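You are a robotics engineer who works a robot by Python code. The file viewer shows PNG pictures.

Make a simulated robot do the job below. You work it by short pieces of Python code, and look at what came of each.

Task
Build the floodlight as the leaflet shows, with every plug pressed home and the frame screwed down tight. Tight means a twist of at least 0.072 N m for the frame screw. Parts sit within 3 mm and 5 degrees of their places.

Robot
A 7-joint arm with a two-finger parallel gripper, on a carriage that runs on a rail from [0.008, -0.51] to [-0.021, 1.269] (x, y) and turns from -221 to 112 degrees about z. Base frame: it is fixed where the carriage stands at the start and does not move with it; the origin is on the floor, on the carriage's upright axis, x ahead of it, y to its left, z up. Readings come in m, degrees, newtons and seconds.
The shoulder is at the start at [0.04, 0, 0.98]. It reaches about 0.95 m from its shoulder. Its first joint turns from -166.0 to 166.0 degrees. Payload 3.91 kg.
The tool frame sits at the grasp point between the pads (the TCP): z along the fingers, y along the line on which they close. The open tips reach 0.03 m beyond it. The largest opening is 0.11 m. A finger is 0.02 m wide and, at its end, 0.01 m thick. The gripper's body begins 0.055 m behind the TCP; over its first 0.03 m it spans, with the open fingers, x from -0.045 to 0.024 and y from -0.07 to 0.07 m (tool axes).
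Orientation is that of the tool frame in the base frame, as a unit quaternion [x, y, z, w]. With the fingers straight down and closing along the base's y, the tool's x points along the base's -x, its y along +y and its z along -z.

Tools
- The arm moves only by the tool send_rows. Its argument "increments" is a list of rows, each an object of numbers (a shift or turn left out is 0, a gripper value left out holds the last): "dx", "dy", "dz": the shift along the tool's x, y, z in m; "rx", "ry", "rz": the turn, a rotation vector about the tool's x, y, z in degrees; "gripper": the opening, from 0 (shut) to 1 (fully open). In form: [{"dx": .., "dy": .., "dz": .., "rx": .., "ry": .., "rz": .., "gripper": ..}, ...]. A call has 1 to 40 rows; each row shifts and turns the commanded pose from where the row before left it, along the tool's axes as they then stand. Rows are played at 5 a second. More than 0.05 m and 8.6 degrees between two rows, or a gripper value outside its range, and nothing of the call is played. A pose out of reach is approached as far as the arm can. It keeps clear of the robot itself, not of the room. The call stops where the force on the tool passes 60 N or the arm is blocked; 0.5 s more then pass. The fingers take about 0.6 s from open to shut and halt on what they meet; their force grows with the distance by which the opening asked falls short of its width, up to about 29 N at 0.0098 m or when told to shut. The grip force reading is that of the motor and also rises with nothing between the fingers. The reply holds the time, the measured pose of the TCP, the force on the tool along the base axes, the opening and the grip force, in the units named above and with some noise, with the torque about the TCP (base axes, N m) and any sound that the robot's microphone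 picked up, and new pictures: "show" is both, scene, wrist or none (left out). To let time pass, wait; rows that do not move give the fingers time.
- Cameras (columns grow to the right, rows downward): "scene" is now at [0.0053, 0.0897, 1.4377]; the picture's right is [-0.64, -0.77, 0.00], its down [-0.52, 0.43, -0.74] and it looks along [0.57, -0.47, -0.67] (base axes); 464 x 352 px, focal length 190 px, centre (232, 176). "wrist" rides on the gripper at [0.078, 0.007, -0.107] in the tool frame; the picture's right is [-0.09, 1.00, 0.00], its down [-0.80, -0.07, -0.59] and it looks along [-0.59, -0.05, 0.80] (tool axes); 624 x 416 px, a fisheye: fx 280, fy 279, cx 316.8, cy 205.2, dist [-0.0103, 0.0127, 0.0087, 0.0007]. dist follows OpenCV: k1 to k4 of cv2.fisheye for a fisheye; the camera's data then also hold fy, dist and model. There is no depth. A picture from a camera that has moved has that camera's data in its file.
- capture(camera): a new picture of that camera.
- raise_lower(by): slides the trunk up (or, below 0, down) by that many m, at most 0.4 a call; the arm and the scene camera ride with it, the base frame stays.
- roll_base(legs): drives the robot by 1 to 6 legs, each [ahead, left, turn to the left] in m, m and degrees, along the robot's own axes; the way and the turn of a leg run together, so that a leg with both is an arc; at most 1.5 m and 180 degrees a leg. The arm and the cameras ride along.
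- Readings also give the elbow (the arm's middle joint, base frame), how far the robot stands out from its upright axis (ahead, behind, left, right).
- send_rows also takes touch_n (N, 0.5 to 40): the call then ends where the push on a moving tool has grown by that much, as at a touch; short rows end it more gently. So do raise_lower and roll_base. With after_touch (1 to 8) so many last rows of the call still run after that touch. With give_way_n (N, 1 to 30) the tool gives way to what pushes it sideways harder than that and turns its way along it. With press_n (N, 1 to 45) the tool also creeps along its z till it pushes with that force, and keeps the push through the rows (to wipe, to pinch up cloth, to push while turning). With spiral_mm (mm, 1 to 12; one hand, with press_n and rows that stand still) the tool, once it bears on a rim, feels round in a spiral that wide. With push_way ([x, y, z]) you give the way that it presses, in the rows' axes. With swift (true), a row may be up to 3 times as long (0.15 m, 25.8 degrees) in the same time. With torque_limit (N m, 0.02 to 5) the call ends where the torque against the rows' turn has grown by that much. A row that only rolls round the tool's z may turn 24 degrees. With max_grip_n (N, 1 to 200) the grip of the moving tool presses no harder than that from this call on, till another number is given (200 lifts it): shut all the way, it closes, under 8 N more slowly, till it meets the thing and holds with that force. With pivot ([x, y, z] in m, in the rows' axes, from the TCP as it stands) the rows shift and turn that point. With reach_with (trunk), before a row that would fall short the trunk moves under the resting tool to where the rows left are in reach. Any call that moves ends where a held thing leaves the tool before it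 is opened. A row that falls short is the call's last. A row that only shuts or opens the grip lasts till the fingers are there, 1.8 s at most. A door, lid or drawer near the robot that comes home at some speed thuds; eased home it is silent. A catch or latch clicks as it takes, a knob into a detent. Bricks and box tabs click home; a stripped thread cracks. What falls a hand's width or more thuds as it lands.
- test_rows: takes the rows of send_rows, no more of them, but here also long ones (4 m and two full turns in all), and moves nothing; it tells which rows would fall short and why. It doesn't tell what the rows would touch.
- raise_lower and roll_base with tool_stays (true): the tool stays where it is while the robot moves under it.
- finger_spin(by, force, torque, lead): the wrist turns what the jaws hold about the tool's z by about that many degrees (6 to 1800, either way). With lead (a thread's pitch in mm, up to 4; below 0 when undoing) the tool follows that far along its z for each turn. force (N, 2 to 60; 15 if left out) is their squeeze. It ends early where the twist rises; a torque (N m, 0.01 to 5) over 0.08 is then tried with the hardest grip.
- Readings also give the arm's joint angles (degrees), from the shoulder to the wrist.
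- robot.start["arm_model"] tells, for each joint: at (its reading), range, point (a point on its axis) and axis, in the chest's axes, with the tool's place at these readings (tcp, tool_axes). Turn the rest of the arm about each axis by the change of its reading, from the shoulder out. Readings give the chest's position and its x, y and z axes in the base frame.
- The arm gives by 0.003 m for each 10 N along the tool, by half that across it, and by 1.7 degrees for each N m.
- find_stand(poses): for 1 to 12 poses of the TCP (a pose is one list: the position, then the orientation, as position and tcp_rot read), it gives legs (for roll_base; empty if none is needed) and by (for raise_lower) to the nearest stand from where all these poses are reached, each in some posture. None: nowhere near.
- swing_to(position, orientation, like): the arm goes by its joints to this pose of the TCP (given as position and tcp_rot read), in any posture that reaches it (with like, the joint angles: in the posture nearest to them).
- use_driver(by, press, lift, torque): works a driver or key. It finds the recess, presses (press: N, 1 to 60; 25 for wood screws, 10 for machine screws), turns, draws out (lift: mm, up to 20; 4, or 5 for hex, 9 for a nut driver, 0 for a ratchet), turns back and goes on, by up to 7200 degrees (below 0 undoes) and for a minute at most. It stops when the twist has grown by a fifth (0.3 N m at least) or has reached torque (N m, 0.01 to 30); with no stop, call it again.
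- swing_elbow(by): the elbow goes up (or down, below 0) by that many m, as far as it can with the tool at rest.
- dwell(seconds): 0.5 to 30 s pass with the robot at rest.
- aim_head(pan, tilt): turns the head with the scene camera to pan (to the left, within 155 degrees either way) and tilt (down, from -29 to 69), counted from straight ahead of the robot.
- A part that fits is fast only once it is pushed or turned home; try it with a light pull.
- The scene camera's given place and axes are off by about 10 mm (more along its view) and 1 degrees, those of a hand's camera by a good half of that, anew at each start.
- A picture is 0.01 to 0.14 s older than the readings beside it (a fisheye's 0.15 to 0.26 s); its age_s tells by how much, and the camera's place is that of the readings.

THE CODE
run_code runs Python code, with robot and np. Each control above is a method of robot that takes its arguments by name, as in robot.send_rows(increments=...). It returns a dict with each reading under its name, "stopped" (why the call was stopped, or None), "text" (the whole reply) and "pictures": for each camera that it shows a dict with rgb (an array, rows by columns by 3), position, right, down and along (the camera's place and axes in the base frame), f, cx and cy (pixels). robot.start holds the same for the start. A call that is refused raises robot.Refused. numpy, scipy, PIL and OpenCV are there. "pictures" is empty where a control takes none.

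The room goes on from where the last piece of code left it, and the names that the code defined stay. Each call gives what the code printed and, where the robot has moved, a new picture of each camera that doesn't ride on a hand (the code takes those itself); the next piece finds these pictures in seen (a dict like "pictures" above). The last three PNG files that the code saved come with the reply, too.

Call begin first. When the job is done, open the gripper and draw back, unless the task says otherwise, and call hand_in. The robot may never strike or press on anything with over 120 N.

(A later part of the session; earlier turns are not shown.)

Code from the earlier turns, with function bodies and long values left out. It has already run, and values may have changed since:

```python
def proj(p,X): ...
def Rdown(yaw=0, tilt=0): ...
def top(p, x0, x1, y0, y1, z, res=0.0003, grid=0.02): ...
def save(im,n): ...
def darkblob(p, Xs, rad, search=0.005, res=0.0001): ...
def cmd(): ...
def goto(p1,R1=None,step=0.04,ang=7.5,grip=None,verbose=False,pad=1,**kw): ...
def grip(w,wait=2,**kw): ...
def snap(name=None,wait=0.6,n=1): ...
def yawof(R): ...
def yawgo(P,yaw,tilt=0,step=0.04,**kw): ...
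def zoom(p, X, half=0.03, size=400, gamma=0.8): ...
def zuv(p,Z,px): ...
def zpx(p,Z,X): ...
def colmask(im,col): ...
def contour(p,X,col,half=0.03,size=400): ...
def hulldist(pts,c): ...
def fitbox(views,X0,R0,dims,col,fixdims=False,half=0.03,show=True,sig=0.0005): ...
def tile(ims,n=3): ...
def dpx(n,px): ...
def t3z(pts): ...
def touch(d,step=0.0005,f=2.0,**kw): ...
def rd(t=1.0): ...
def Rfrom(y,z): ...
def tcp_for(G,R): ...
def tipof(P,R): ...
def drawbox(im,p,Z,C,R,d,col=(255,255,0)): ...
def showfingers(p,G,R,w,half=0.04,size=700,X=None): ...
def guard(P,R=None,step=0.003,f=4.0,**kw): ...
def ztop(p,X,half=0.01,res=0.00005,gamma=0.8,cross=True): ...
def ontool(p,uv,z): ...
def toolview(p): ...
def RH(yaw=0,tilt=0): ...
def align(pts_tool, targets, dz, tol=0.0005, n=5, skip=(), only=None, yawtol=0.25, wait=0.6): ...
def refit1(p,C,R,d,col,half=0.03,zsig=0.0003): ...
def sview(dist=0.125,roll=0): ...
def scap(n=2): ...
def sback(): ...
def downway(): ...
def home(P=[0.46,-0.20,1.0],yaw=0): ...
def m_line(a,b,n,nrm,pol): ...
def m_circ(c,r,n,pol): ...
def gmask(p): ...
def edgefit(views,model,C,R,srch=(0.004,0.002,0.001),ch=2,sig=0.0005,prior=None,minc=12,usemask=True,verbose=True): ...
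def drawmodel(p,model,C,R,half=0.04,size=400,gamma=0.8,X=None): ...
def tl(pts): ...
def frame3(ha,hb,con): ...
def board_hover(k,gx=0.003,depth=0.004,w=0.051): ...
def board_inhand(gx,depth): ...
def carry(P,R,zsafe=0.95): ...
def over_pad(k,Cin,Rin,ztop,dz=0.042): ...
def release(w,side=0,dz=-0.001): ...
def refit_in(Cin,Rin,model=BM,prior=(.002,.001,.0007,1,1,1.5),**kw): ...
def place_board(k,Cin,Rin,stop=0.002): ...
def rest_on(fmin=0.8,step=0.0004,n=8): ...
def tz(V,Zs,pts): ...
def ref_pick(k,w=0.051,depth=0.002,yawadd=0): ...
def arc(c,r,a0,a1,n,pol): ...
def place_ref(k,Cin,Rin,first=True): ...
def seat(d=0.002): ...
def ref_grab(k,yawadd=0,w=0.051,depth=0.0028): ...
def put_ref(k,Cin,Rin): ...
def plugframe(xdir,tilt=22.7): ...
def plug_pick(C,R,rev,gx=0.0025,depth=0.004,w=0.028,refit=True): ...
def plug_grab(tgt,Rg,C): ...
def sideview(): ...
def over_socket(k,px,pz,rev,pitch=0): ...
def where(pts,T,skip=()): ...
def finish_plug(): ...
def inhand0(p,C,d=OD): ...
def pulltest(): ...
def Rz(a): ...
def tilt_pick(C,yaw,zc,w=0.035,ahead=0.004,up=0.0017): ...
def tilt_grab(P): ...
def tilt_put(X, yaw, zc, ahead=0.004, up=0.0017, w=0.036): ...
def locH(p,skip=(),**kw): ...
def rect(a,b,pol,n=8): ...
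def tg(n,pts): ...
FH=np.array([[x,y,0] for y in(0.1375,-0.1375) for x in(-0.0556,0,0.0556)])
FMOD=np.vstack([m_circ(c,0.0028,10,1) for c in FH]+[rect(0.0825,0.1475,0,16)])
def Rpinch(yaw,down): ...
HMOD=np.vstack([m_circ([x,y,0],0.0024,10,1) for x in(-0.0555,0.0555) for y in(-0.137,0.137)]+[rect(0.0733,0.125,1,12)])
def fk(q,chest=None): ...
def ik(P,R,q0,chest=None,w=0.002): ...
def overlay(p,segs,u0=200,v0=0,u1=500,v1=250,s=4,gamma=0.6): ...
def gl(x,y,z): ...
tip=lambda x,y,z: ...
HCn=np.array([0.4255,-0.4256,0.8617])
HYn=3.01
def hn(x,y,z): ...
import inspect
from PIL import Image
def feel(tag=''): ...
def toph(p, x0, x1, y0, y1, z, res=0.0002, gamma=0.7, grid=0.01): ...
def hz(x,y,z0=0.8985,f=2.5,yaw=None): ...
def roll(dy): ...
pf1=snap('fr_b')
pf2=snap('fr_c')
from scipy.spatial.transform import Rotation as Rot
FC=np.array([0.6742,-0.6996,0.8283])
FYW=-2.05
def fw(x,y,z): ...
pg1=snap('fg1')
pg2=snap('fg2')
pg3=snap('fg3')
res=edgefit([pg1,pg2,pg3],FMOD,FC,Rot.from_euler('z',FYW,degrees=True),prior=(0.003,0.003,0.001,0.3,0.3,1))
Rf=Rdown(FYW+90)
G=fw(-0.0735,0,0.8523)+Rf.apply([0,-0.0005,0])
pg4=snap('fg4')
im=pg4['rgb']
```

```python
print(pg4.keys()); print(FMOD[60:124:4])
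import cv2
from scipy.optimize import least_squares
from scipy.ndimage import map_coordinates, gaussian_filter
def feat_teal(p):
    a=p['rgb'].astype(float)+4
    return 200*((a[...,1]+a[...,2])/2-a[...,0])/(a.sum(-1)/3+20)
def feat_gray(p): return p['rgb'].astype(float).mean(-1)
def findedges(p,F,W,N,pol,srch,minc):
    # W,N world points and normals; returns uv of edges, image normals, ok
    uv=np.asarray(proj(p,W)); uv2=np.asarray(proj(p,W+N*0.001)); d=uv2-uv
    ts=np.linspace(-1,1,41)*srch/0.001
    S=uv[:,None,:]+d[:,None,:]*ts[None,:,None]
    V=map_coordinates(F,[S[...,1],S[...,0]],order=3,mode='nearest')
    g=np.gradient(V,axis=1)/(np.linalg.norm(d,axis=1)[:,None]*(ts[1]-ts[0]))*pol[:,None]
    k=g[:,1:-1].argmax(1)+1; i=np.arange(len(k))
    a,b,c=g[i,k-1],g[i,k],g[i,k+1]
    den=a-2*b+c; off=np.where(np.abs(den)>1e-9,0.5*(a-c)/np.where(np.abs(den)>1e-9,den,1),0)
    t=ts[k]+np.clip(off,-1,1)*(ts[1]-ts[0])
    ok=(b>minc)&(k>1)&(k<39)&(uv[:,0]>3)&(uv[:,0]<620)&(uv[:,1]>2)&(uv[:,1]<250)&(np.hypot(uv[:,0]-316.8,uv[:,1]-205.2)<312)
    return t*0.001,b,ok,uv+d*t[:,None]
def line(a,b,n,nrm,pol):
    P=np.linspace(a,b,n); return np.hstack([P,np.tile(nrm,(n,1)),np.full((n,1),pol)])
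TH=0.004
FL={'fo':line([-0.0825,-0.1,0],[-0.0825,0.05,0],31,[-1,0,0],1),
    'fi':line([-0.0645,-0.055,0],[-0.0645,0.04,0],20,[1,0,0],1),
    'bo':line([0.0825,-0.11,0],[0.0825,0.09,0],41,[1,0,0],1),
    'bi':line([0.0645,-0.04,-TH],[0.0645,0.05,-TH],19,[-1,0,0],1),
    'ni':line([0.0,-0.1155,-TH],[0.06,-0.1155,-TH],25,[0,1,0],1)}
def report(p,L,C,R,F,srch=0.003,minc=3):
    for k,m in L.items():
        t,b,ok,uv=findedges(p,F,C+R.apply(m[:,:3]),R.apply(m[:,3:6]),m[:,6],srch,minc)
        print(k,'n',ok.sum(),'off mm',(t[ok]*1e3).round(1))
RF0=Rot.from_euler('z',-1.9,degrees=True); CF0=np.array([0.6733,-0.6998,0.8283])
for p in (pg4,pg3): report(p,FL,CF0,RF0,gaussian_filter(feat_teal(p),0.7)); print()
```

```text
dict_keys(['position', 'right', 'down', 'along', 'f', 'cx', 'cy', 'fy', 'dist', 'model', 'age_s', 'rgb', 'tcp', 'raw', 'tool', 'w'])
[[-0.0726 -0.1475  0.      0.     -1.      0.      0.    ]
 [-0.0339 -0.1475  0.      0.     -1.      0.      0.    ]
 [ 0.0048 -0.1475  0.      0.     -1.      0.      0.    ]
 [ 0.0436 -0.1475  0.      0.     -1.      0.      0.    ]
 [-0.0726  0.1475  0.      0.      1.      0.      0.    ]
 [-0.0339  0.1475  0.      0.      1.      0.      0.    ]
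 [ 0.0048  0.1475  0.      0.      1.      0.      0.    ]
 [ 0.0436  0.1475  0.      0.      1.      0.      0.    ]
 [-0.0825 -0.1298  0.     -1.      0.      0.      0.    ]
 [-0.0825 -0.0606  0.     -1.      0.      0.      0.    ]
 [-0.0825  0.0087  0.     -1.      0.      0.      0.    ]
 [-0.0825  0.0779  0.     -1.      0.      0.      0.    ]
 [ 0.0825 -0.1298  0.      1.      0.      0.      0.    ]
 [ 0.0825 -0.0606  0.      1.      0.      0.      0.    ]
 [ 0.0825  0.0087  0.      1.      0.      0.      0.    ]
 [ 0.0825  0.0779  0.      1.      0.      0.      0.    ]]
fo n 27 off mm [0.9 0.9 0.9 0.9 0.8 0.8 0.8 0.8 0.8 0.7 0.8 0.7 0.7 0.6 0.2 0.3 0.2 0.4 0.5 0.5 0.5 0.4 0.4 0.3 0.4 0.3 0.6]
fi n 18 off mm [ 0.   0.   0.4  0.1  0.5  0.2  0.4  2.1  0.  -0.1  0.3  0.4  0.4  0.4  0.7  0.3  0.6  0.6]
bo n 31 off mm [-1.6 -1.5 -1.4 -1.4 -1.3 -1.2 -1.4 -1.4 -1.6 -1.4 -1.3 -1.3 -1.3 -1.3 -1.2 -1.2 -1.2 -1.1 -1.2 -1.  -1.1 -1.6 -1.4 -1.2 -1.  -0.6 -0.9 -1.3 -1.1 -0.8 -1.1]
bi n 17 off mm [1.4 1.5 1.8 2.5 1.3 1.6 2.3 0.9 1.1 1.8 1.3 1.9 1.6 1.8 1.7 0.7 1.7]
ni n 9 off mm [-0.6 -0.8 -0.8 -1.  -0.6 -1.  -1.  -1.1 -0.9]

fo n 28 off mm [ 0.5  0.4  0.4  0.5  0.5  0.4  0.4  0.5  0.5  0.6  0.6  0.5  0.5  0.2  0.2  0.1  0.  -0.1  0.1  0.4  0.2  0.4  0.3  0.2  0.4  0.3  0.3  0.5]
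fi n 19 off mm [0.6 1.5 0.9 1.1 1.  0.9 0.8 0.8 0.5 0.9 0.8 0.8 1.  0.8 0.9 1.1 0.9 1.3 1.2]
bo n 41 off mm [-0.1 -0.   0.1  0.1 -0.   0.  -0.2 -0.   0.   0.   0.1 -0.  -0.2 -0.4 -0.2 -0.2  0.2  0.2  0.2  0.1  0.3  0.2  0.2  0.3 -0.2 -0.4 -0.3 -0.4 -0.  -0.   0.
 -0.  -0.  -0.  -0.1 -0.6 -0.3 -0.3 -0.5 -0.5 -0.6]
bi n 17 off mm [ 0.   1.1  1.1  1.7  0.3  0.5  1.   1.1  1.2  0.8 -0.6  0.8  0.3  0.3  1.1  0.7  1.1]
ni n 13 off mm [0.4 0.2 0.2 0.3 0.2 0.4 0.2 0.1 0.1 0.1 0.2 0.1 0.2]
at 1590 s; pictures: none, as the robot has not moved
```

```python
P,R=cmd()
goto(P+np.array([0,0,0.0012]),R,step=0.002)
grip(0.023)
r=grip(0.0,wait=3); print(r['grip_width'],r['finger_force'])
print(rd(0.8))
pg5=snap('fg5'); print(pg5['tool'][0])
P,R=cmd()
r=goto(P+np.array([0,0,0.005]),R,step=0.001,touch_n=9.0); print(r['stopped'])
print(rd(1.0))
pg6=snap('fg6'); print(pg6['tool'][0])
def fitL(p,L,C,R,F,prior=(0.003,0.003,0.002,1,1,1),srchs=(0.003,0.0015),minc=3,bias=True,verbose=True):
    m=np.vstack(list(L.values())); x=np.zeros(7); pr=np.array(prior,float); pr[3:]=np.radians(pr[3:])
    def tf(x): return C+x[:3],Rot.from_rotvec(x[3:6])*R
    for s in srchs:
        C1,R1=tf(x); W=C1+R1.apply(m[:,:3]); N=R1.apply(m[:,3:6])
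        t,b,ok,uv=findedges(p,F,W,N,m[:,6],s,minc)
        T=np.cross(N,R1.apply([0,0,1.0])); d=np.asarray(proj(p,W+T*0.001))-np.asarray(proj(p,W))
        n2=np.stack([d[:,1],-d[:,0]],1); n2/=np.linalg.norm(n2,axis=1)[:,None]
        sg=np.sign(((np.asarray(proj(p,W+N*0.001))-np.asarray(proj(p,W)))*n2).sum(1)); n2*=sg[:,None]
        def f(x):
            C1,R1=tf(x); e=((uv-np.asarray(proj(p,C1+R1.apply(m[:,:3]))))*n2).sum(1)-x[6]*m[:,6]
            return np.r_[e[ok]/0.3,x[:6]/pr,x[6]/(0.7 if bias else 1e-3)]
        so=least_squares(f,x,loss='soft_l1',x_scale=np.r_[pr,1]); x=so.x
    C1,R1=tf(x)
    if verbose: print('fitL C',C1.round(4),'ypr',R1.as_euler('zyx',degrees=True).round(2),'n',ok.sum(),'med px %.2f'%(np.median(np.abs(so.fun[:-7]))*0.3),'bias %.2f'%x[6])
    return C1,R1
for p in (pg3,pg4,pg5,pg6):
    C1,R1=fitL(p,FL,CF0+(np.array([0,0,0.004]) if p is pg6 else 0),RF0,gaussian_filter(feat_teal(p),0.7))
    Pt,Rt=p['tool']; print('   in tool',Rt.inv().apply(C1-Pt).round(4),(Rt.inv()*R1*Rdown(90)).as_rotvec(degrees=True).round(2) )
im=pg6['rgb']; Image.fromarray((255*(im/255.)**0.7).astype(np.uint8)).resize((1248,832),Image.LANCZOS).save('g_b.png')
```

```text
0.0186 29.0
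(array([ 0.5997, -0.6951,  0.8519]), array([0.09, 0.22, 0.37]), array([ 0.11, -0.07,  0.04]))
[ 0.6002 -0.6957  0.8521]
None
(array([ 0.6016, -0.6954,  0.8578]), array([-0.2 , -0.2 , -2.66]), array([0.03, 0.17, 0.01]))
[ 0.6013 -0.6957  0.8576]
fitL C [ 0.6735 -0.6996  0.8303] ypr [-2.03  2.04 -0.21] n 117 med px 0.16 bias 0.52
   in tool [-0.0002 -0.0716  0.0699] [-2.02  0.17 -0.21]
fitL C [ 0.6731 -0.7006  0.8295] ypr [-2.24  1.68 -0.16] n 101 med px 0.16 bias 0.43
   in tool [ 0.0018 -0.0728  0.0212] [-1.57  0.13  0.28]
fitL C [ 0.6734 -0.7005  0.8291] ypr [-2.45  1.73 -0.15] n 99 med px 0.20 bias 0.38
   in tool [ 0.0023 -0.0734  0.023 ] [-1.72  0.08  0.54]
fitL C [ 0.6744 -0.701   0.8335] ypr [-2.5   1.82 -0.06] n 97 med px 0.15 bias 0.43
   in tool [ 0.0028 -0.0734  0.0238] [-1.57  0.05  0.55]
at 1598 s; pictures: scene, g_b.png
```

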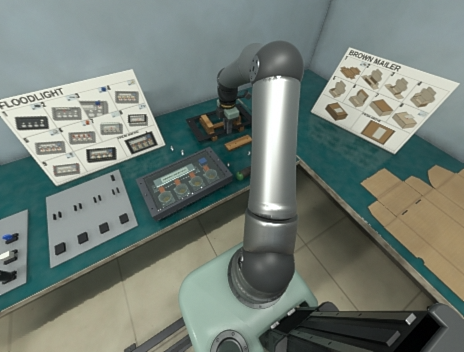

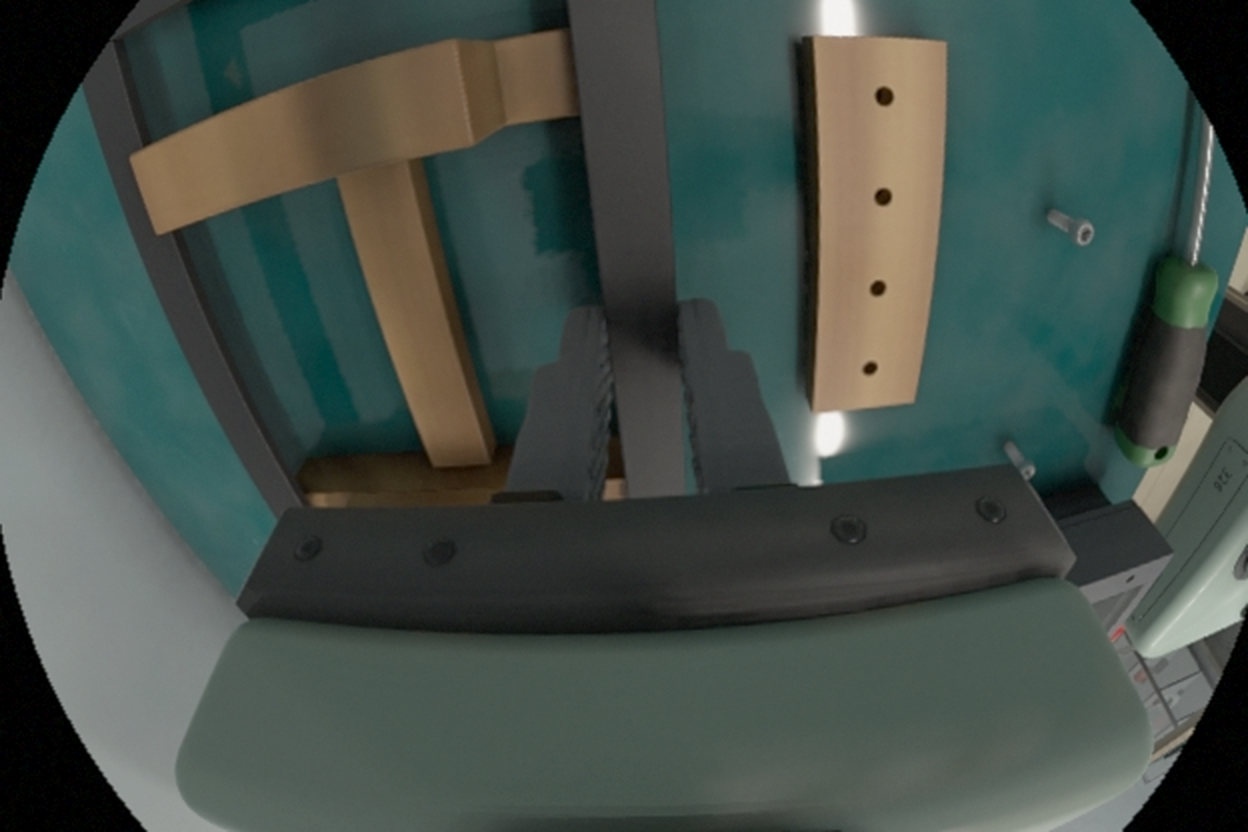

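```python
P,R=cmd()
r=goto(P+np.array([0,0,0.045]),R,step=0.004,touch_n=3.5); print(r['stopped'],r['ft_force'])
if not r['stopped']:
    P,R=cmd(); r=goto(P+np.array([0,0,0.045]),R,step=0.01)
print(rd(1.0))
pg7=snap('fg7')
im=pg7['rgb']; Image.fromarray((255*(im/255.)**0.7).astype(np.uint8)).resize((1248,832),Image.LANCZOS).save('g_b.png')

def frame_model(a,b,c,d,th,cam):
    # cam: camera position in frame coords; silhouette edge is the lower one when the side face is seen
    L=[]
    def add(p0,p1,n,nrm):
        m=line(p0,p1,n,nrm,1); seen=((cam-m[:,:3])*m[:,3:6]).sum(1)>0
        m[seen,2]=-th; L.append(m)
    add([-a,-0.135,0],[-a,0.135,0],55,[-1,0,0]); add([a,-0.135,0],[a,0.135,0],55,[1,0,0])
    add([-b,-0.105,0],[-b,0.105,0],43,[1,0,0]); add([b,-0.105,0],[b,0.105,0],43,[-1,0,0])
    add([-0.07,-c,0],[0.07,-c,0],29,[0,-1,0]); add([-0.07,c,0],[0.07,c,0],29,[0,1,0])
    add([-0.055,-d,0],[0.055,-d,0],23,[0,1,0]); add([-0.055,d,0],[0.055,d,0],23,[0,-1,0])
    return np.vstack(L)
def nrm2(p,W,N,up):
    T=np.cross(N,up); u0=np.asarray(proj(p,W)); d=np.asarray(proj(p,W+T*0.001))-u0
    n2=np.stack([d[:,1],-d[:,0]],1); n2/=np.linalg.norm(n2,axis=1)[:,None]
    return n2*np.sign(((np.asarray(proj(p,W+N*0.001))-u0)*n2).sum(1))[:,None]
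def fingermask(p,uv):
    w=p['w']; 
    return ~((uv[:,1]>140)&(uv[:,0]>200-w*1500)&(uv[:,0]<420+w*1500))&(uv[:,1]<228)
views=[pf1,pf2,pg1,pg2,pg3,pg4]; Fs=[gaussian_filter(feat_teal(p),0.7) for p in views]
x=np.r_[0.6733,-0.6998,0.8283,-1.9,0.0825,0.0635,0.1475,0.115,0.005,0.4,np.zeros(6*len(views))]
def vp(x,i):
    d=x[10+6*i:16+6*i]; R=Rot.from_euler('z',x[3],degrees=True); c=np.array(views[i]['position']); dR=Rot.from_rotvec(d[3:])
    return c+dR.apply(x[:3]-c)+d[:3],dR*R
for s in (0.003,0.0015,0.0015):
    obs=[]
    for i,p in enumerate(views):
        C,R=vp(x,i); cam=R.inv().apply(np.array(p['position'])-C); m=frame_model(*x[4:9],cam)
        W=C+R.apply(m[:,:3]); N=R.apply(m[:,3:6]); t,b,ok,uv=findedges(p,Fs[i],W,N,m[:,6],s,6)
        # need gray inside, teal outside
        fi=np.asarray(proj(p,W-N*0.003)); fo=np.asarray(proj(p,W+N*0.003))
        vi=map_coordinates(Fs[i],[fi[:,1],fi[:,0]],order=1,mode='nearest'); vo=map_coordinates(Fs[i],[fo[:,1],fo[:,0]],order=1,mode='nearest')
        ok&=(np.abs(vi)<20)&(vo>50)&fingermask(p,uv)
        obs.append((cam,ok,uv,nrm2(p,W,N,R.apply([0,0,1.]))))
    def f(x):
        o=[]
        for i,p in enumerate(views):
            C,R=vp(x,i); cam,ok,uv,n2=obs[i]; m=frame_model(*x[4:9],cam)
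            o.append((((uv-np.asarray(proj(p,C+R.apply(m[:,:3]))))*n2).sum(1)-x[9])[ok]/0.3)
            d=x[10+6*i:16+6*i]; o.append(np.r_[d[:3]/0.0005,d[3:]/np.radians(0.15)])
        return np.concatenate(o)
    so=least_squares(f,x,loss='soft_l1',x_scale=np.r_[[1e-3]*3,0.2,[1e-3]*5,0.3,[1e-3]*(6*len(views))]); x=so.x
    print(x[:10].round(5),[o[1].sum() for o in obs],np.median(np.abs(so.fun))*0.3)
XF=x.copy()
```

```text
None [0.6, 0.3, -2.4]
(array([ 0.6014, -0.6964,  0.9458]), array([ 0.19,  0.36, -2.69]), array([-0.02,  0.19,  0.01]))
[ 0.674  -0.7     0.8271 -2.0184  0.0832  0.0637  0.1478  0.1153  0.0037 -0.1055] [np.int64(117), np.int64(96), np.int64(88), np.int64(45), np.int64(66), np.int64(48)] 0.12739897049708443
[ 0.674  -0.7001  0.8273 -2.0026  0.0832  0.0636  0.1478  0.1152  0.0038 -0.2338] [np.int64(120), np.int64(90), np.int64(89), np.int64(70), np.int64(63), np.int64(47)] 0.13322156012704012
[ 0.6739 -0.7001  0.8274 -2.0027  0.0832  0.0636  0.1478  0.1151  0.0039 -0.2336] [np.int64(121), np.int64(90), np.int64(89), np.int64(71), np.int64(63), np.int64(48)] 0.13312263701089486
at 1604 s; pictures: scene, g_b.png
```

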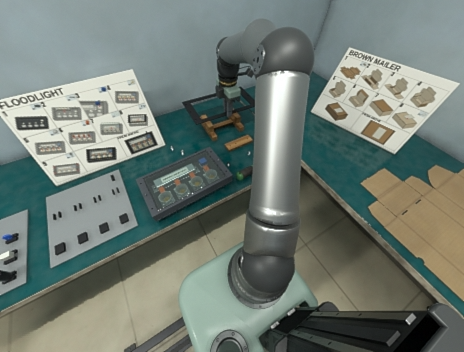

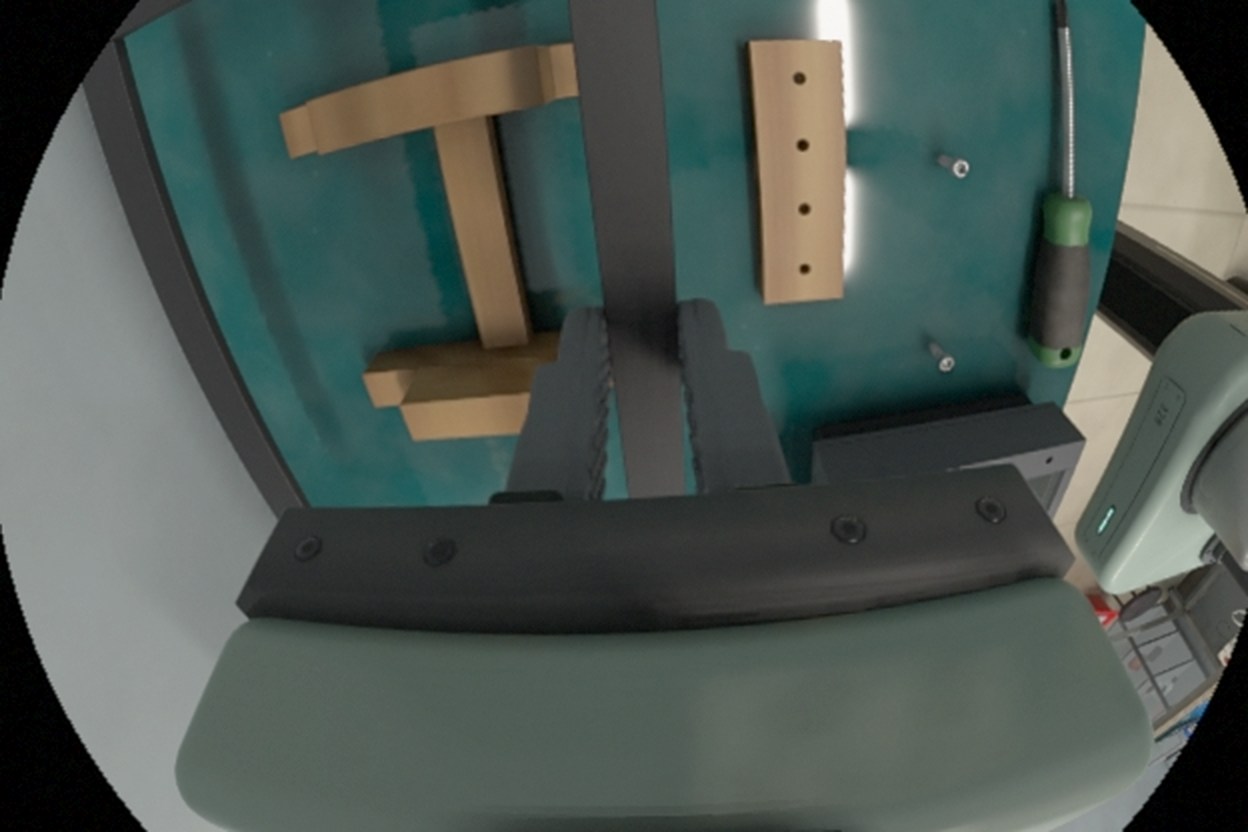

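```python
FD=XF[4:9].copy()
def frame_in(p,C,R,verbose=True,prior=(0.002,0.002,0.001,0.5,0.5,1)):
    # fit of the frame in a picture, mixed backgrounds
    F=gaussian_filter(feat_teal(p),0.7); Gy=gaussian_filter(feat_gray(p),0.7)
    x=np.zeros(6); pr=np.array(prior,float); pr[3:]=np.radians(pr[3:])
    tf=lambda x:(C+x[:3],Rot.from_rotvec(x[3:6])*R)
    for s in (0.003,0.0015):
        C1,R1=tf(x); cam=R1.inv().apply(np.array(p['position'])-C1); m=frame_model(*FD,cam)
        W=C1+R1.apply(m[:,:3]); N=R1.apply(m[:,3:6]); t,b,ok,uv=findedges(p,F,W,N,m[:,6],s,6)
        fi=np.asarray(proj(p,W-N*0.003)); fo=np.asarray(proj(p,W+N*0.003))
        sm=lambda A,u:map_coordinates(A,[u[:,1],u[:,0]],order=1,mode='nearest')
        ok&=(np.abs(sm(F,fi))<20)&(sm(F,fo)>50)
        t2,b2,ok2,uv2=findedges(p,Gy,W,N,m[:,6],s,5)
        ok2&=~ok&(sm(Gy,fo)>sm(Gy,fi)+25)&(np.abs(sm(F,fi))<20)
        uv[ok2]=uv2[ok2]; bias=np.where(ok2,0.0,XF[9]); ok=(ok|ok2)&((uv[:,1]<140)|(uv[:,0]<240)|(uv[:,0]>400))&(uv[:,1]<235)
        n2=nrm2(p,W,N,R1.apply([0,0,1.]))
        def f(x):
            C1,R1=tf(x); e=((uv-np.asarray(proj(p,C1+R1.apply(m[:,:3]))))*n2).sum(1)-bias
            return np.r_[e[ok]/0.3,x/pr]
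        so=least_squares(f,x,loss='soft_l1',x_scale=pr); x=so.x
    C1,R1=tf(x); Pt,Rt=p['tool']; Ci=Rt.inv().apply(C1-Pt); Ri=Rt.inv()*R1
    if verbose: print('n',ok.sum(),'med %.2f'%(np.median(np.abs(so.fun[:-6]))*0.3),'in tool',Ci.round(4),(Ri*Rdown(90)).as_rotvec(degrees=True).round(2),'holes',[(Ci+Ri.apply([0,s*0.1375,0])).round(4) for s in (1,-1)], 'world',C1.round(4),R1.as_euler('zyx',degrees=True).round(2))
    return Ci,Ri
for p in (pg4,pg5): Ci,Ri=frame_in(p,XF[:3],Rot.from_euler('z',XF[3],degrees=True))
for p in (pg6,pg7):
    Pt,Rt=p['tool']; frame_in(p,Pt+Rt.apply(Ci),Rt*Ri)
r=yawgo([0.40,-0.696,0.9458],HYn+90-0.5,step=0.015); print(r['stopped'],r['joint angles'])
pg8=snap('fg8'); Pt,Rt=pg8['tool']; frame_in(pg8,Pt+Rt.apply(Ci),Rt*Ri)
r=roll(0.25); print(r['joint angles'])
pg9=snap('fg9'); Pt,Rt=pg9['tool']; frame_in(pg9,Pt+Rt.apply(Ci),Rt*Ri)
im=np.hstack([pg8['rgb'],pg9['rgb']]); Image.fromarray((255*(im/255.)**0.7).astype(np.uint8)).resize((1872,624),Image.LANCZOS).save('g_b.png')
```

```text
n 47 med 0.14 in tool [ 0.0024 -0.0727  0.0234] [ 0.09 -0.14 -0.  ] holes [array([-0.1351, -0.0727,  0.0231]), array([ 0.1399, -0.0727,  0.0238])] world [ 0.673  -0.7013  0.8273] [-1.96  0.01  0.06]
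n 51 med 0.10 in tool [ 0.0029 -0.0734  0.0265] [ 0.67 -0.03  0.44] holes [array([-0.1346, -0.0744,  0.0264]), array([ 0.1404, -0.0723,  0.0265])] world [ 0.6734 -0.7012  0.8257] [-2.35 -0.66 -0.12]
n 48 med 0.10 in tool [ 0.0032 -0.0734  0.0271] [ 0.74 -0.02  0.54] holes [array([-0.1343, -0.0748,  0.027 ]), array([ 0.1407, -0.0721,  0.0272])] world [ 0.6744 -0.7015  0.8302] [-2.49 -0.49 -0.08]
n 90 med 0.67 in tool [ 0.003  -0.0737  0.0271] [0.91 0.4  0.94] holes [array([-0.1345, -0.076 ,  0.028 ]), array([ 0.1404, -0.0714,  0.0261])] world [ 0.6743 -0.7019  0.9197] [-2.89 -0.79 -0.38]
None [50.6, 11.4, 21.5, 118.1, -5.3, 51.6, -118.2]
n 70 med 0.24 in tool [ 0.0028 -0.0723  0.023 ] [-1.62  0.09  0.61] holes [array([-0.1347, -0.0738,  0.0232]), array([ 0.1403, -0.0709,  0.0228])] world [ 0.4735 -0.6954  0.9227] [ 1.79  1.66 -0.16]
base [0.0044, -0.2383, 0.8] None [0.3986, -0.4446, 0.9462] [ 0.3986 -0.4446  0.9462]
[50.8, 11.3, 21.5, 118.2, -5.0, 51.3, -118.6]
n 63 med 0.16 in tool [ 0.003  -0.0737  0.0218] [-3.16 -0.14  0.63] holes [array([-0.1345, -0.0753,  0.0215]), array([ 0.1405, -0.0722,  0.0221])] world [ 0.4725 -0.4432  0.9244] [2.35 3.05 0.05]
at 1611 s; pictures: scene, g_b.png
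```

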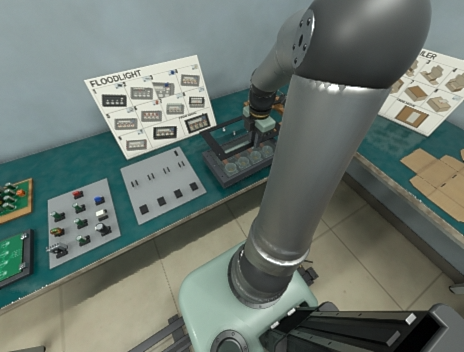

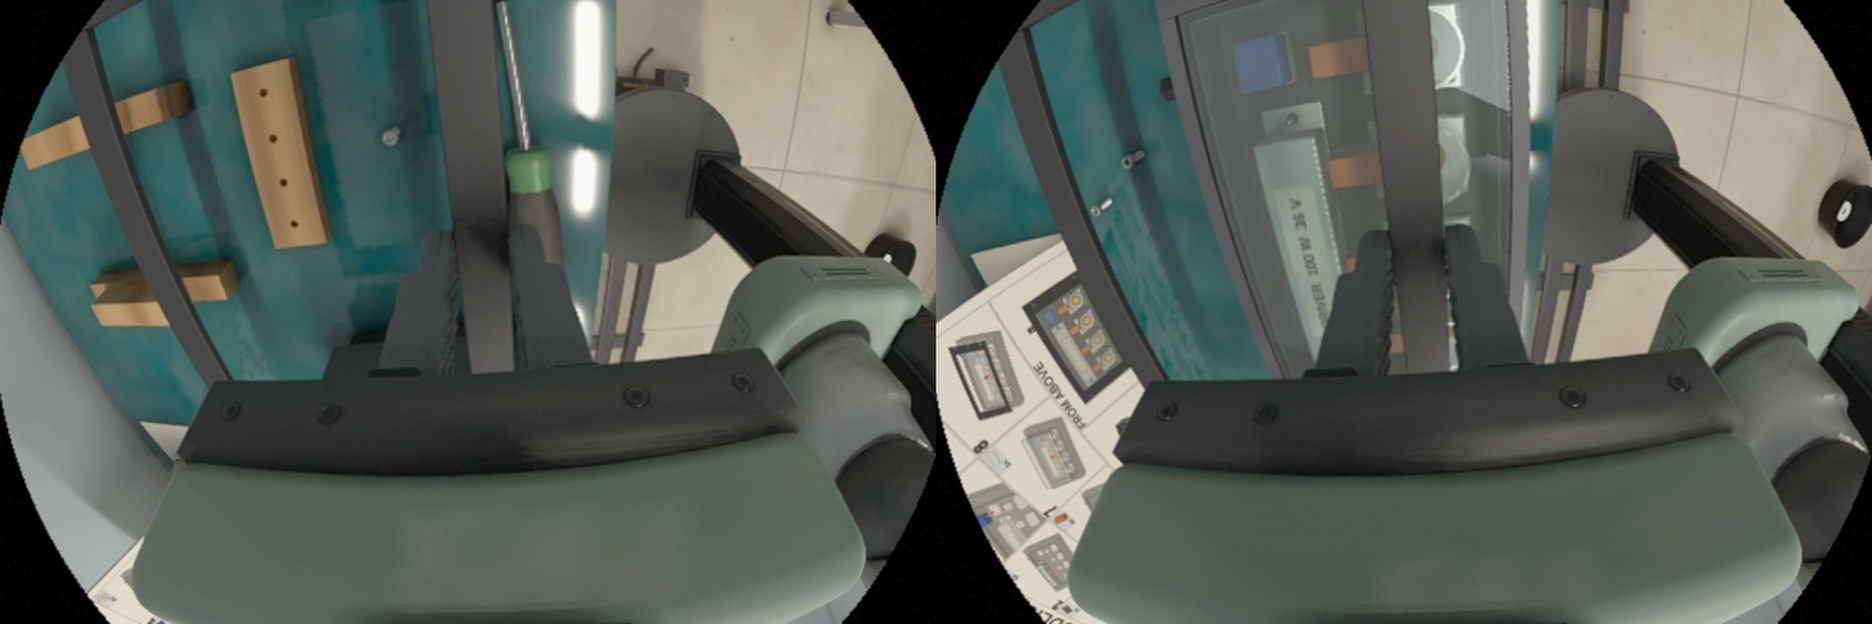

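```python
BH=[np.array([0.526,y,0.8105]) for y in (-0.6655,-0.6953,-0.7252,-0.755)]
print(darkblob(pg4,BH[0],0.0025))
for nm,p in (('pf2',pf2),('pg1',pg1),('pg2',pg2),('pg3',pg3),('pg4',pg4),('pg5',pg5),('pg6',pg6)):
    o=[]
    for X in BH:
        uv=np.asarray(proj(p,X)).ravel()
        if 3<uv[1]<230:
            try: o.append(np.round(np.asarray(darkblob(p,X,0.0025)[0] if isinstance(darkblob(p,X,0.0025),tuple) else darkblob(p,X,0.0025)),4))
            except Exception as e: o.append(str(e))
        else: o.append(None)
    print(nm,o)
RFx=Rot.from_euler('z',XF[3],degrees=True)
for nm,p in (('pf1',pf1),('pf2',pf2),('pg1',pg1),('pg2',pg2)):
    o=[]
    for h in FH:
        X=XF[:3]+RFx.apply(h)+np.array([0,0,0.0004]); uv=np.asarray(proj(p,X)).ravel()
        if 3<uv[1]<230:
            b=darkblob(p,X,0.0025,search=0.003); b=b[0] if isinstance(b,tuple) else b
            o.append((RFx.inv().apply(np.asarray(b)-X)*1e3).round(1)[:2])
        else: o.append(None)
    print(nm,o)
ims=[]
for p in (pg5,pg7,pg8,pg9):
    im=p['rgb'][0:140,30:130]; ims.append(cv2.resize((255*(im/255.)**0.6).astype(np.uint8),None,fx=4,fy=4,interpolation=cv2.INTER_CUBIC))
Image.fromarray(np.hstack(ims)).save('g_a.png')
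```

```text
(array([[ 0.5257, -0.6658,  0.8105]]), np.float32(1.3362976))
pf2 [None, array([[ 0.5276, -0.696 ,  0.8105]]), array([[ 0.5273, -0.7259,  0.8105]]), array([[ 0.5276, -0.756 ,  0.8105]])]
pg1 [array([[ 0.5274, -0.6665,  0.8105]]), array([[ 0.5274, -0.6962,  0.8105]]), array([[ 0.5275, -0.7259,  0.8105]]), array([[ 0.5277, -0.7558,  0.8105]])]
pg2 [array([[ 0.5247, -0.6657,  0.8105]]), array([[ 0.5248, -0.6955,  0.8105]]), array([[ 0.525 , -0.7251,  0.8105]]), None]
pg3 [array([[ 0.5256, -0.6651,  0.8105]]), array([[ 0.5258, -0.6951,  0.8105]]), array([[ 0.5261, -0.7252,  0.8105]]), array([[ 0.5263, -0.755 ,  0.8105]])]
pg4 [array([[ 0.5257, -0.6658,  0.8105]]), array([[ 0.5257, -0.6958,  0.8105]]), array([[ 0.5258, -0.7256,  0.8105]]), array([[ 0.526 , -0.7556,  0.8105]])]
pg5 [array([[ 0.526 , -0.6659,  0.8105]]), array([[ 0.5261, -0.6957,  0.8105]]), array([[ 0.5262, -0.7255,  0.8105]]), array([[ 0.5264, -0.7554,  0.8105]])]
pg6 [array([[ 0.5262, -0.6652,  0.8105]]), array([[ 0.5264, -0.6953,  0.8105]]), array([[ 0.5265, -0.7252,  0.8105]]), array([[ 0.5267, -0.7552,  0.8105]])]
pf1 [array([[0.3, 1.9, 0. ]]), array([[0.7, 1.7, 0. ]]), array([[0.8, 1.2, 0. ]]), array([[-0.3, -0.3,  0. ]]), array([[ 0.1, -0.2,  0. ]]), array([[0.6, 0.2, 0. ]])]
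pf2 [array([[0.4, 1.1, 0. ]]), array([[0.5, 0.6, 0. ]]), array([[0.4, 0.2, 0. ]]), array([[ 0.3, -1.5,  0. ]]), array([[ 0.7, -1.4,  0. ]]), None]
pg1 [None, None, None, array([[-0.2, -0. ,  0. ]]), array([[-0.1, -0. ,  0. ]]), array([[0.5, 0.5, 0. ]])]
pg2 [array([[-2.9,  1.1,  0. ]]), array([[ 3.9, -2.9,  0. ]]), array([[-2.4,  1.3,  0. ]]), None, None, None]
at 1611 s; pictures: g_a.png
```

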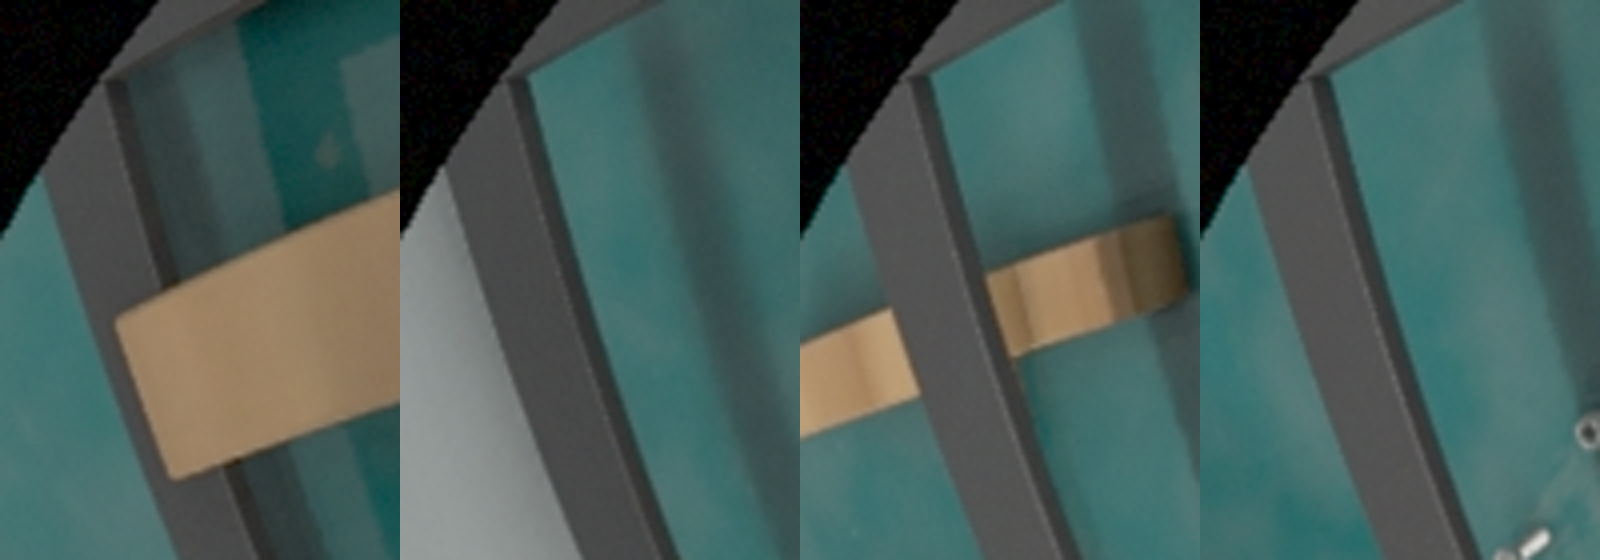

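```python
Rh=Rdown(HYn+90)
PH=[]
for (x,y,z) in ((-0.045,-0.075,0.95),(-0.045,0.085,0.95),(-0.0735,-0.06,0.93),(-0.0735,0.09,0.93)):
    goto(hn(x,y,z),Rh,step=0.015); p=snap(); PH.append(p)
    o=[]
    for h in ((-0.0555,-0.1373),(0.0555,-0.1373),(-0.0555,0.1373),(0.0555,0.1373)):
        X=hn(h[0],h[1],0.862); uv=np.asarray(proj(p,X)).ravel()
        if 3<uv[1]<235:
            b,sc=darkblob(p,X,0.0025,search=0.004); o.append((h,uv.round(0),(Rot.from_euler('z',-HYn,degrees=True).apply(b[0]-X)*1e3).round(1)[:2],round(float(sc),2)))
    print((x,y,z)); [print('   ',k) for k in o]
im=np.vstack([np.hstack([PH[0]['rgb'][:270],PH[1]['rgb'][:270]]),np.hstack([PH[2]['rgb'][:270],PH[3]['rgb'][:270]])]); Image.fromarray((255*(im/255.)**0.7).astype(np.uint8)).resize((1872,810),Image.LANCZOS).save('g_b.png')
```

```text
(-0.045, -0.075, 0.95)
    ((-0.0555, -0.1373), array([328.,  45.]), array([-1.6, -4.7]), 0.08)
    ((0.0555, -0.1373), array([175.,  72.]), array([ 0.5, -1. ]), 0.88)
(-0.045, 0.085, 0.95)
    ((-0.0555, 0.1373), array([341., 188.]), array([-0.6, -4.8]), 0.17)
    ((0.0555, 0.1373), array([213., 198.]), array([-1.5, -0.6]), 0.91)
(-0.0735, -0.06, 0.93)
    ((-0.0555, -0.1373), array([280.,  27.]), array([-1.2, -0.8]), 0.52)
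    ((0.0555, -0.1373), array([126.,  66.]), array([-0.5, -0.6]), 0.74)
(-0.0735, 0.09, 0.93)
    ((-0.0555, 0.1373), array([301., 199.]), array([-4.1, -3.4]), 0.16)
    ((0.0555, 0.1373), array([174., 210.]), array([-2. , -0.3]), 0.85)
at 1622 s; pictures: scene, g_b.png
```

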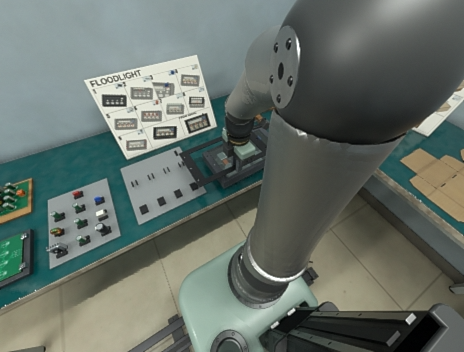

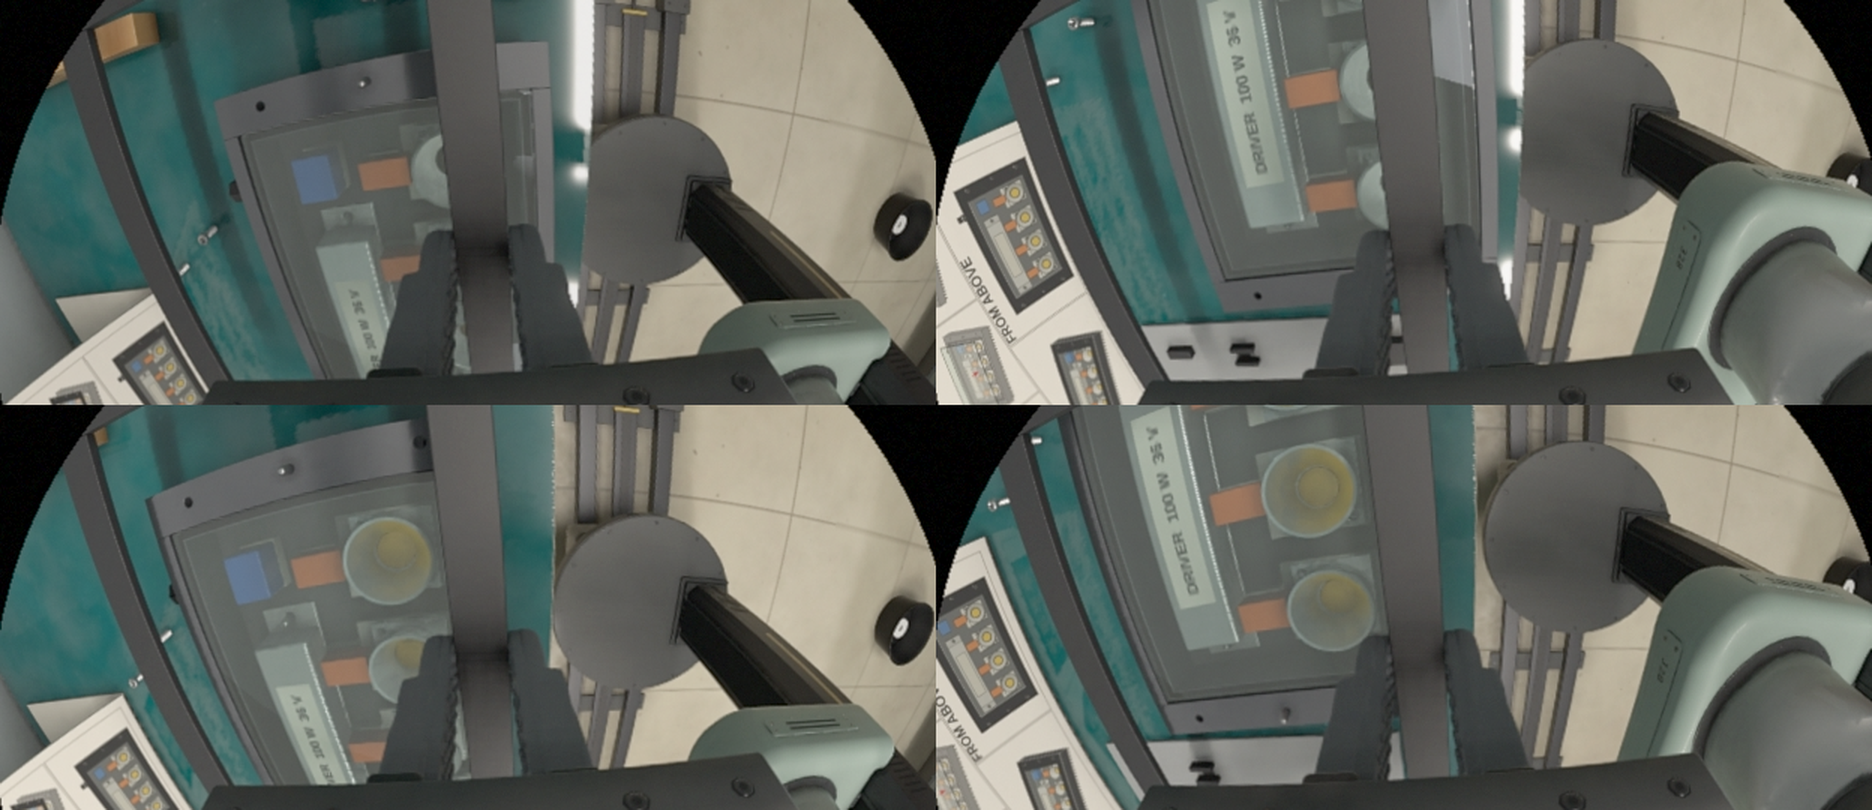

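```python
HCn=np.array(HCn,float); HCn[:2]+=np.array([-0.0010,-0.0007]); HYn=3.33
print(hn(0,0,0.862))
Ci=np.array([0.0020,-0.0733,0.0245]); Rt_f=Rdown(HYn+90+0.5)
def ftcp(zb,dx=0,dy=0): # TCP for frame bottom height zb
    return hn(dx,dy,zb+0.0045)-Rt_f.apply(Ci)
goto(ftcp(0.895),Rt_f,step=0.015)
guard(ftcp(0.876),Rt_f,step=0.003,f=3.0)
a=rd(1.0); print(a, ftcp(0.876))
F0,M0=a[1].copy(),a[2].copy()
ph=snap('fh'); print(ph['tool'][0], (ph['tool'][1]*Rt_f.inv()).as_rotvec(degrees=True).round(2))
im=ph['rgb'][:270]; Image.fromarray((255*(im/255.)**0.7).astype(np.uint8)).resize((1872,810),Image.LANCZOS).save('g_b.png')
# label patch correlation over z between reference pictures
def hpatch(p,x,y,z,hx,hy,res=0.0002):
    return np.array(toph(p,x-hx,x+hx,y-hy,y+hy,z,res=res,gamma=1,grid=0)).astype(np.float32)
def shift(pa,pb,x,y,z,hx,hy,res=0.0002,s=0.005):
    A=hpatch(pa,x,y,z,hx,hy,res); B=hpatch(pb,x,y,z,hx+s,hy+s,res)
    c=cv2.matchTemplate(B,A,cv2.TM_CCOEFF_NORMED); i,j=np.unravel_index(c.argmax(),c.shape)
    def sp(a,b,c_): return 0.5*(a-c_)/(a-2*b+c_)
    di=sp(c[i-1,j],c[i,j],c[i+1,j]) if 0<i<c.shape[0]-1 else 0; dj=sp(c[i,j-1],c[i,j],c[i,j+1]) if 0<j<c.shape[1]-1 else 0
    return np.array([-(i+di-s/res)*res,-(j+dj-s/res)*res])*1e3, c.max()
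save(tile([toph(p,-0.06,0.09,-0.14,0.08,0.845,res=0.0004) for p in (PH[2],ph,PH[3])]),'g_a')
```

```text
[ 0.4245 -0.4263  0.862 ]
(array([ 0.3522, -0.4277,  0.9036]), array([-0.23, -0.01, -2.22]), array([-0.03,  0.16,  0.04])) [ 0.3512 -0.4292  0.905 ]
[ 0.3523 -0.4281  0.9046] [-0.1  -0.01 -0.19]
at 1628 s; pictures: scene, g_b.png, g_a.png
```

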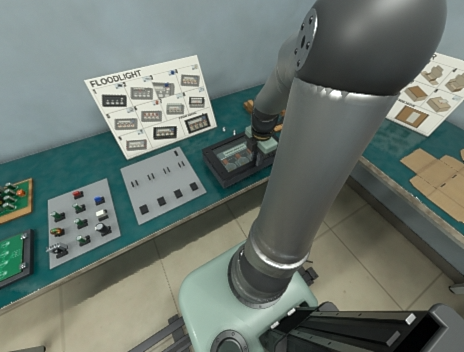

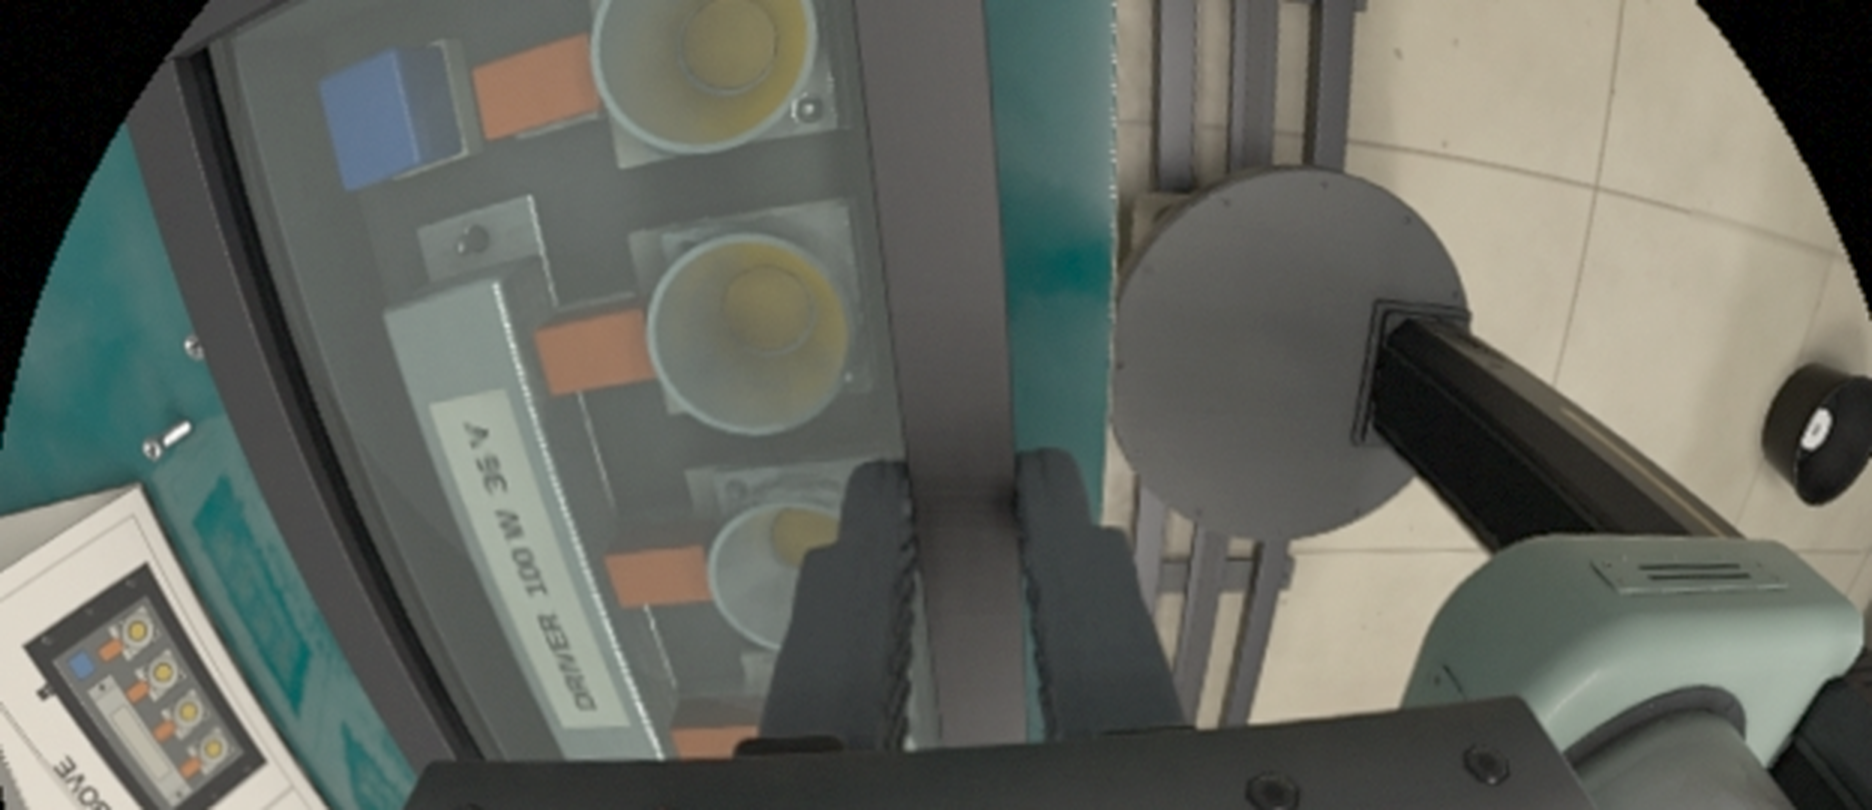

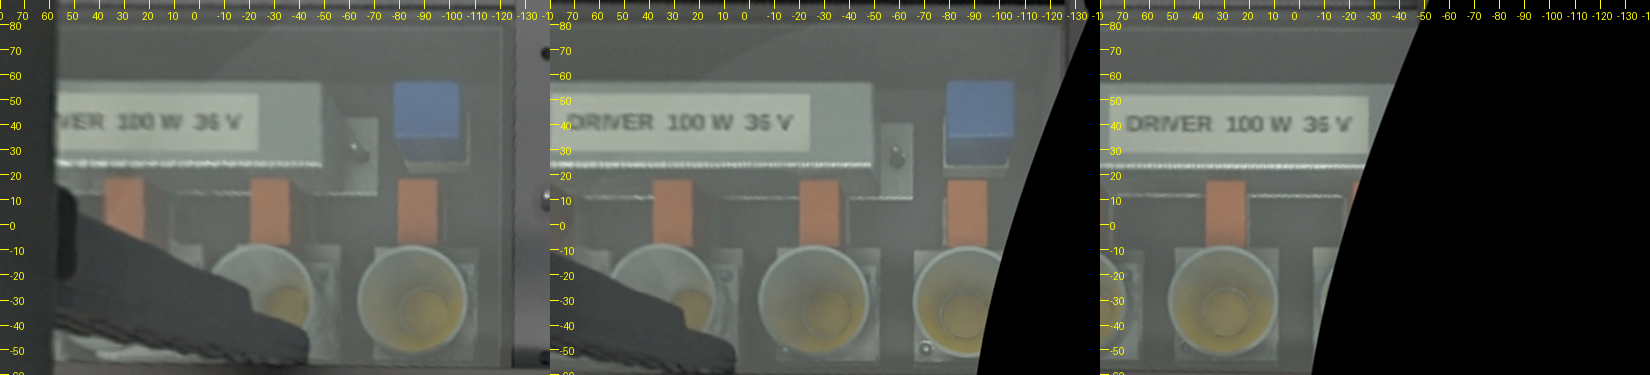

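```python
for z in (0.843,0.845,0.847,0.849):
    print(z,'2->3',shift(PH[2],PH[3],0.041,0.010,z,0.014,0.028),'2->h',shift(PH[2],ph,0.041,0.005,z,0.014,0.033),'3->h',shift(PH[3],ph,0.041,0.03,z,0.014,0.04))
for z in (0.844,0.846,0.848):
    print(z,'plugs 2->h',shift(PH[2],ph,0.045,-0.091,z,0.014,0.016),shift(PH[2],ph,0.005,-0.087,z,0.016,0.012),shift(PH[2],ph,0.005,-0.028,z,0.016,0.012))
```

```text
0.843 2->3 (array([-0.9992, -5.    ]), np.float32(0.9161004)) 2->h (array([-0.0265, -0.8768]), np.float32(0.94715667)) 3->h (array([0.9126, 4.6271]), np.float32(0.977806))
0.845 2->3 (array([-0.9887, -3.787 ]), np.float32(0.938634)) 2->h (array([-0.2057, -0.3477]), np.float32(0.9532783)) 3->h (array([0.7243, 3.4897]), np.float32(0.9776655))
0.847 2->3 (array([-0.9883, -2.1281]), np.float32(0.9412568)) 2->h (array([-0.3926,  0.2157]), np.float32(0.9517551)) 3->h (array([0.5252, 2.3502]), np.float32(0.9767677))
0.849 2->3 (array([-0.9592, -0.4983]), np.float32(0.95410043)) 2->h (array([-0.5755,  0.7471]), np.float32(0.9614653)) 3->h (array([0.3261, 1.2143]), np.float32(0.98233724))
0.844 plugs 2->h (array([ 0.0726, -1.5757]), np.float32(0.9162287)) (array([-0.1059, -0.4471]), np.float32(0.894337)) (array([-0.0514, -0.2454]), np.float32(0.9123133))
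0.846 plugs 2->h (array([-0.1152, -0.8929]), np.float32(0.9331955)) (array([-0.3051,  0.2923]), np.float32(0.90407115)) (array([-0.3185,  0.3894]), np.float32(0.9170751))
0.848 plugs 2->h (array([-0.2967, -0.2129]), np.float32(0.9471683)) (array([-0.5317,  1.0354]), np.float32(0.91500705)) (array([-0.5829,  0.9795]), np.float32(0.9283804))
at 1628 s; pictures: none, as the robot has not moved
```

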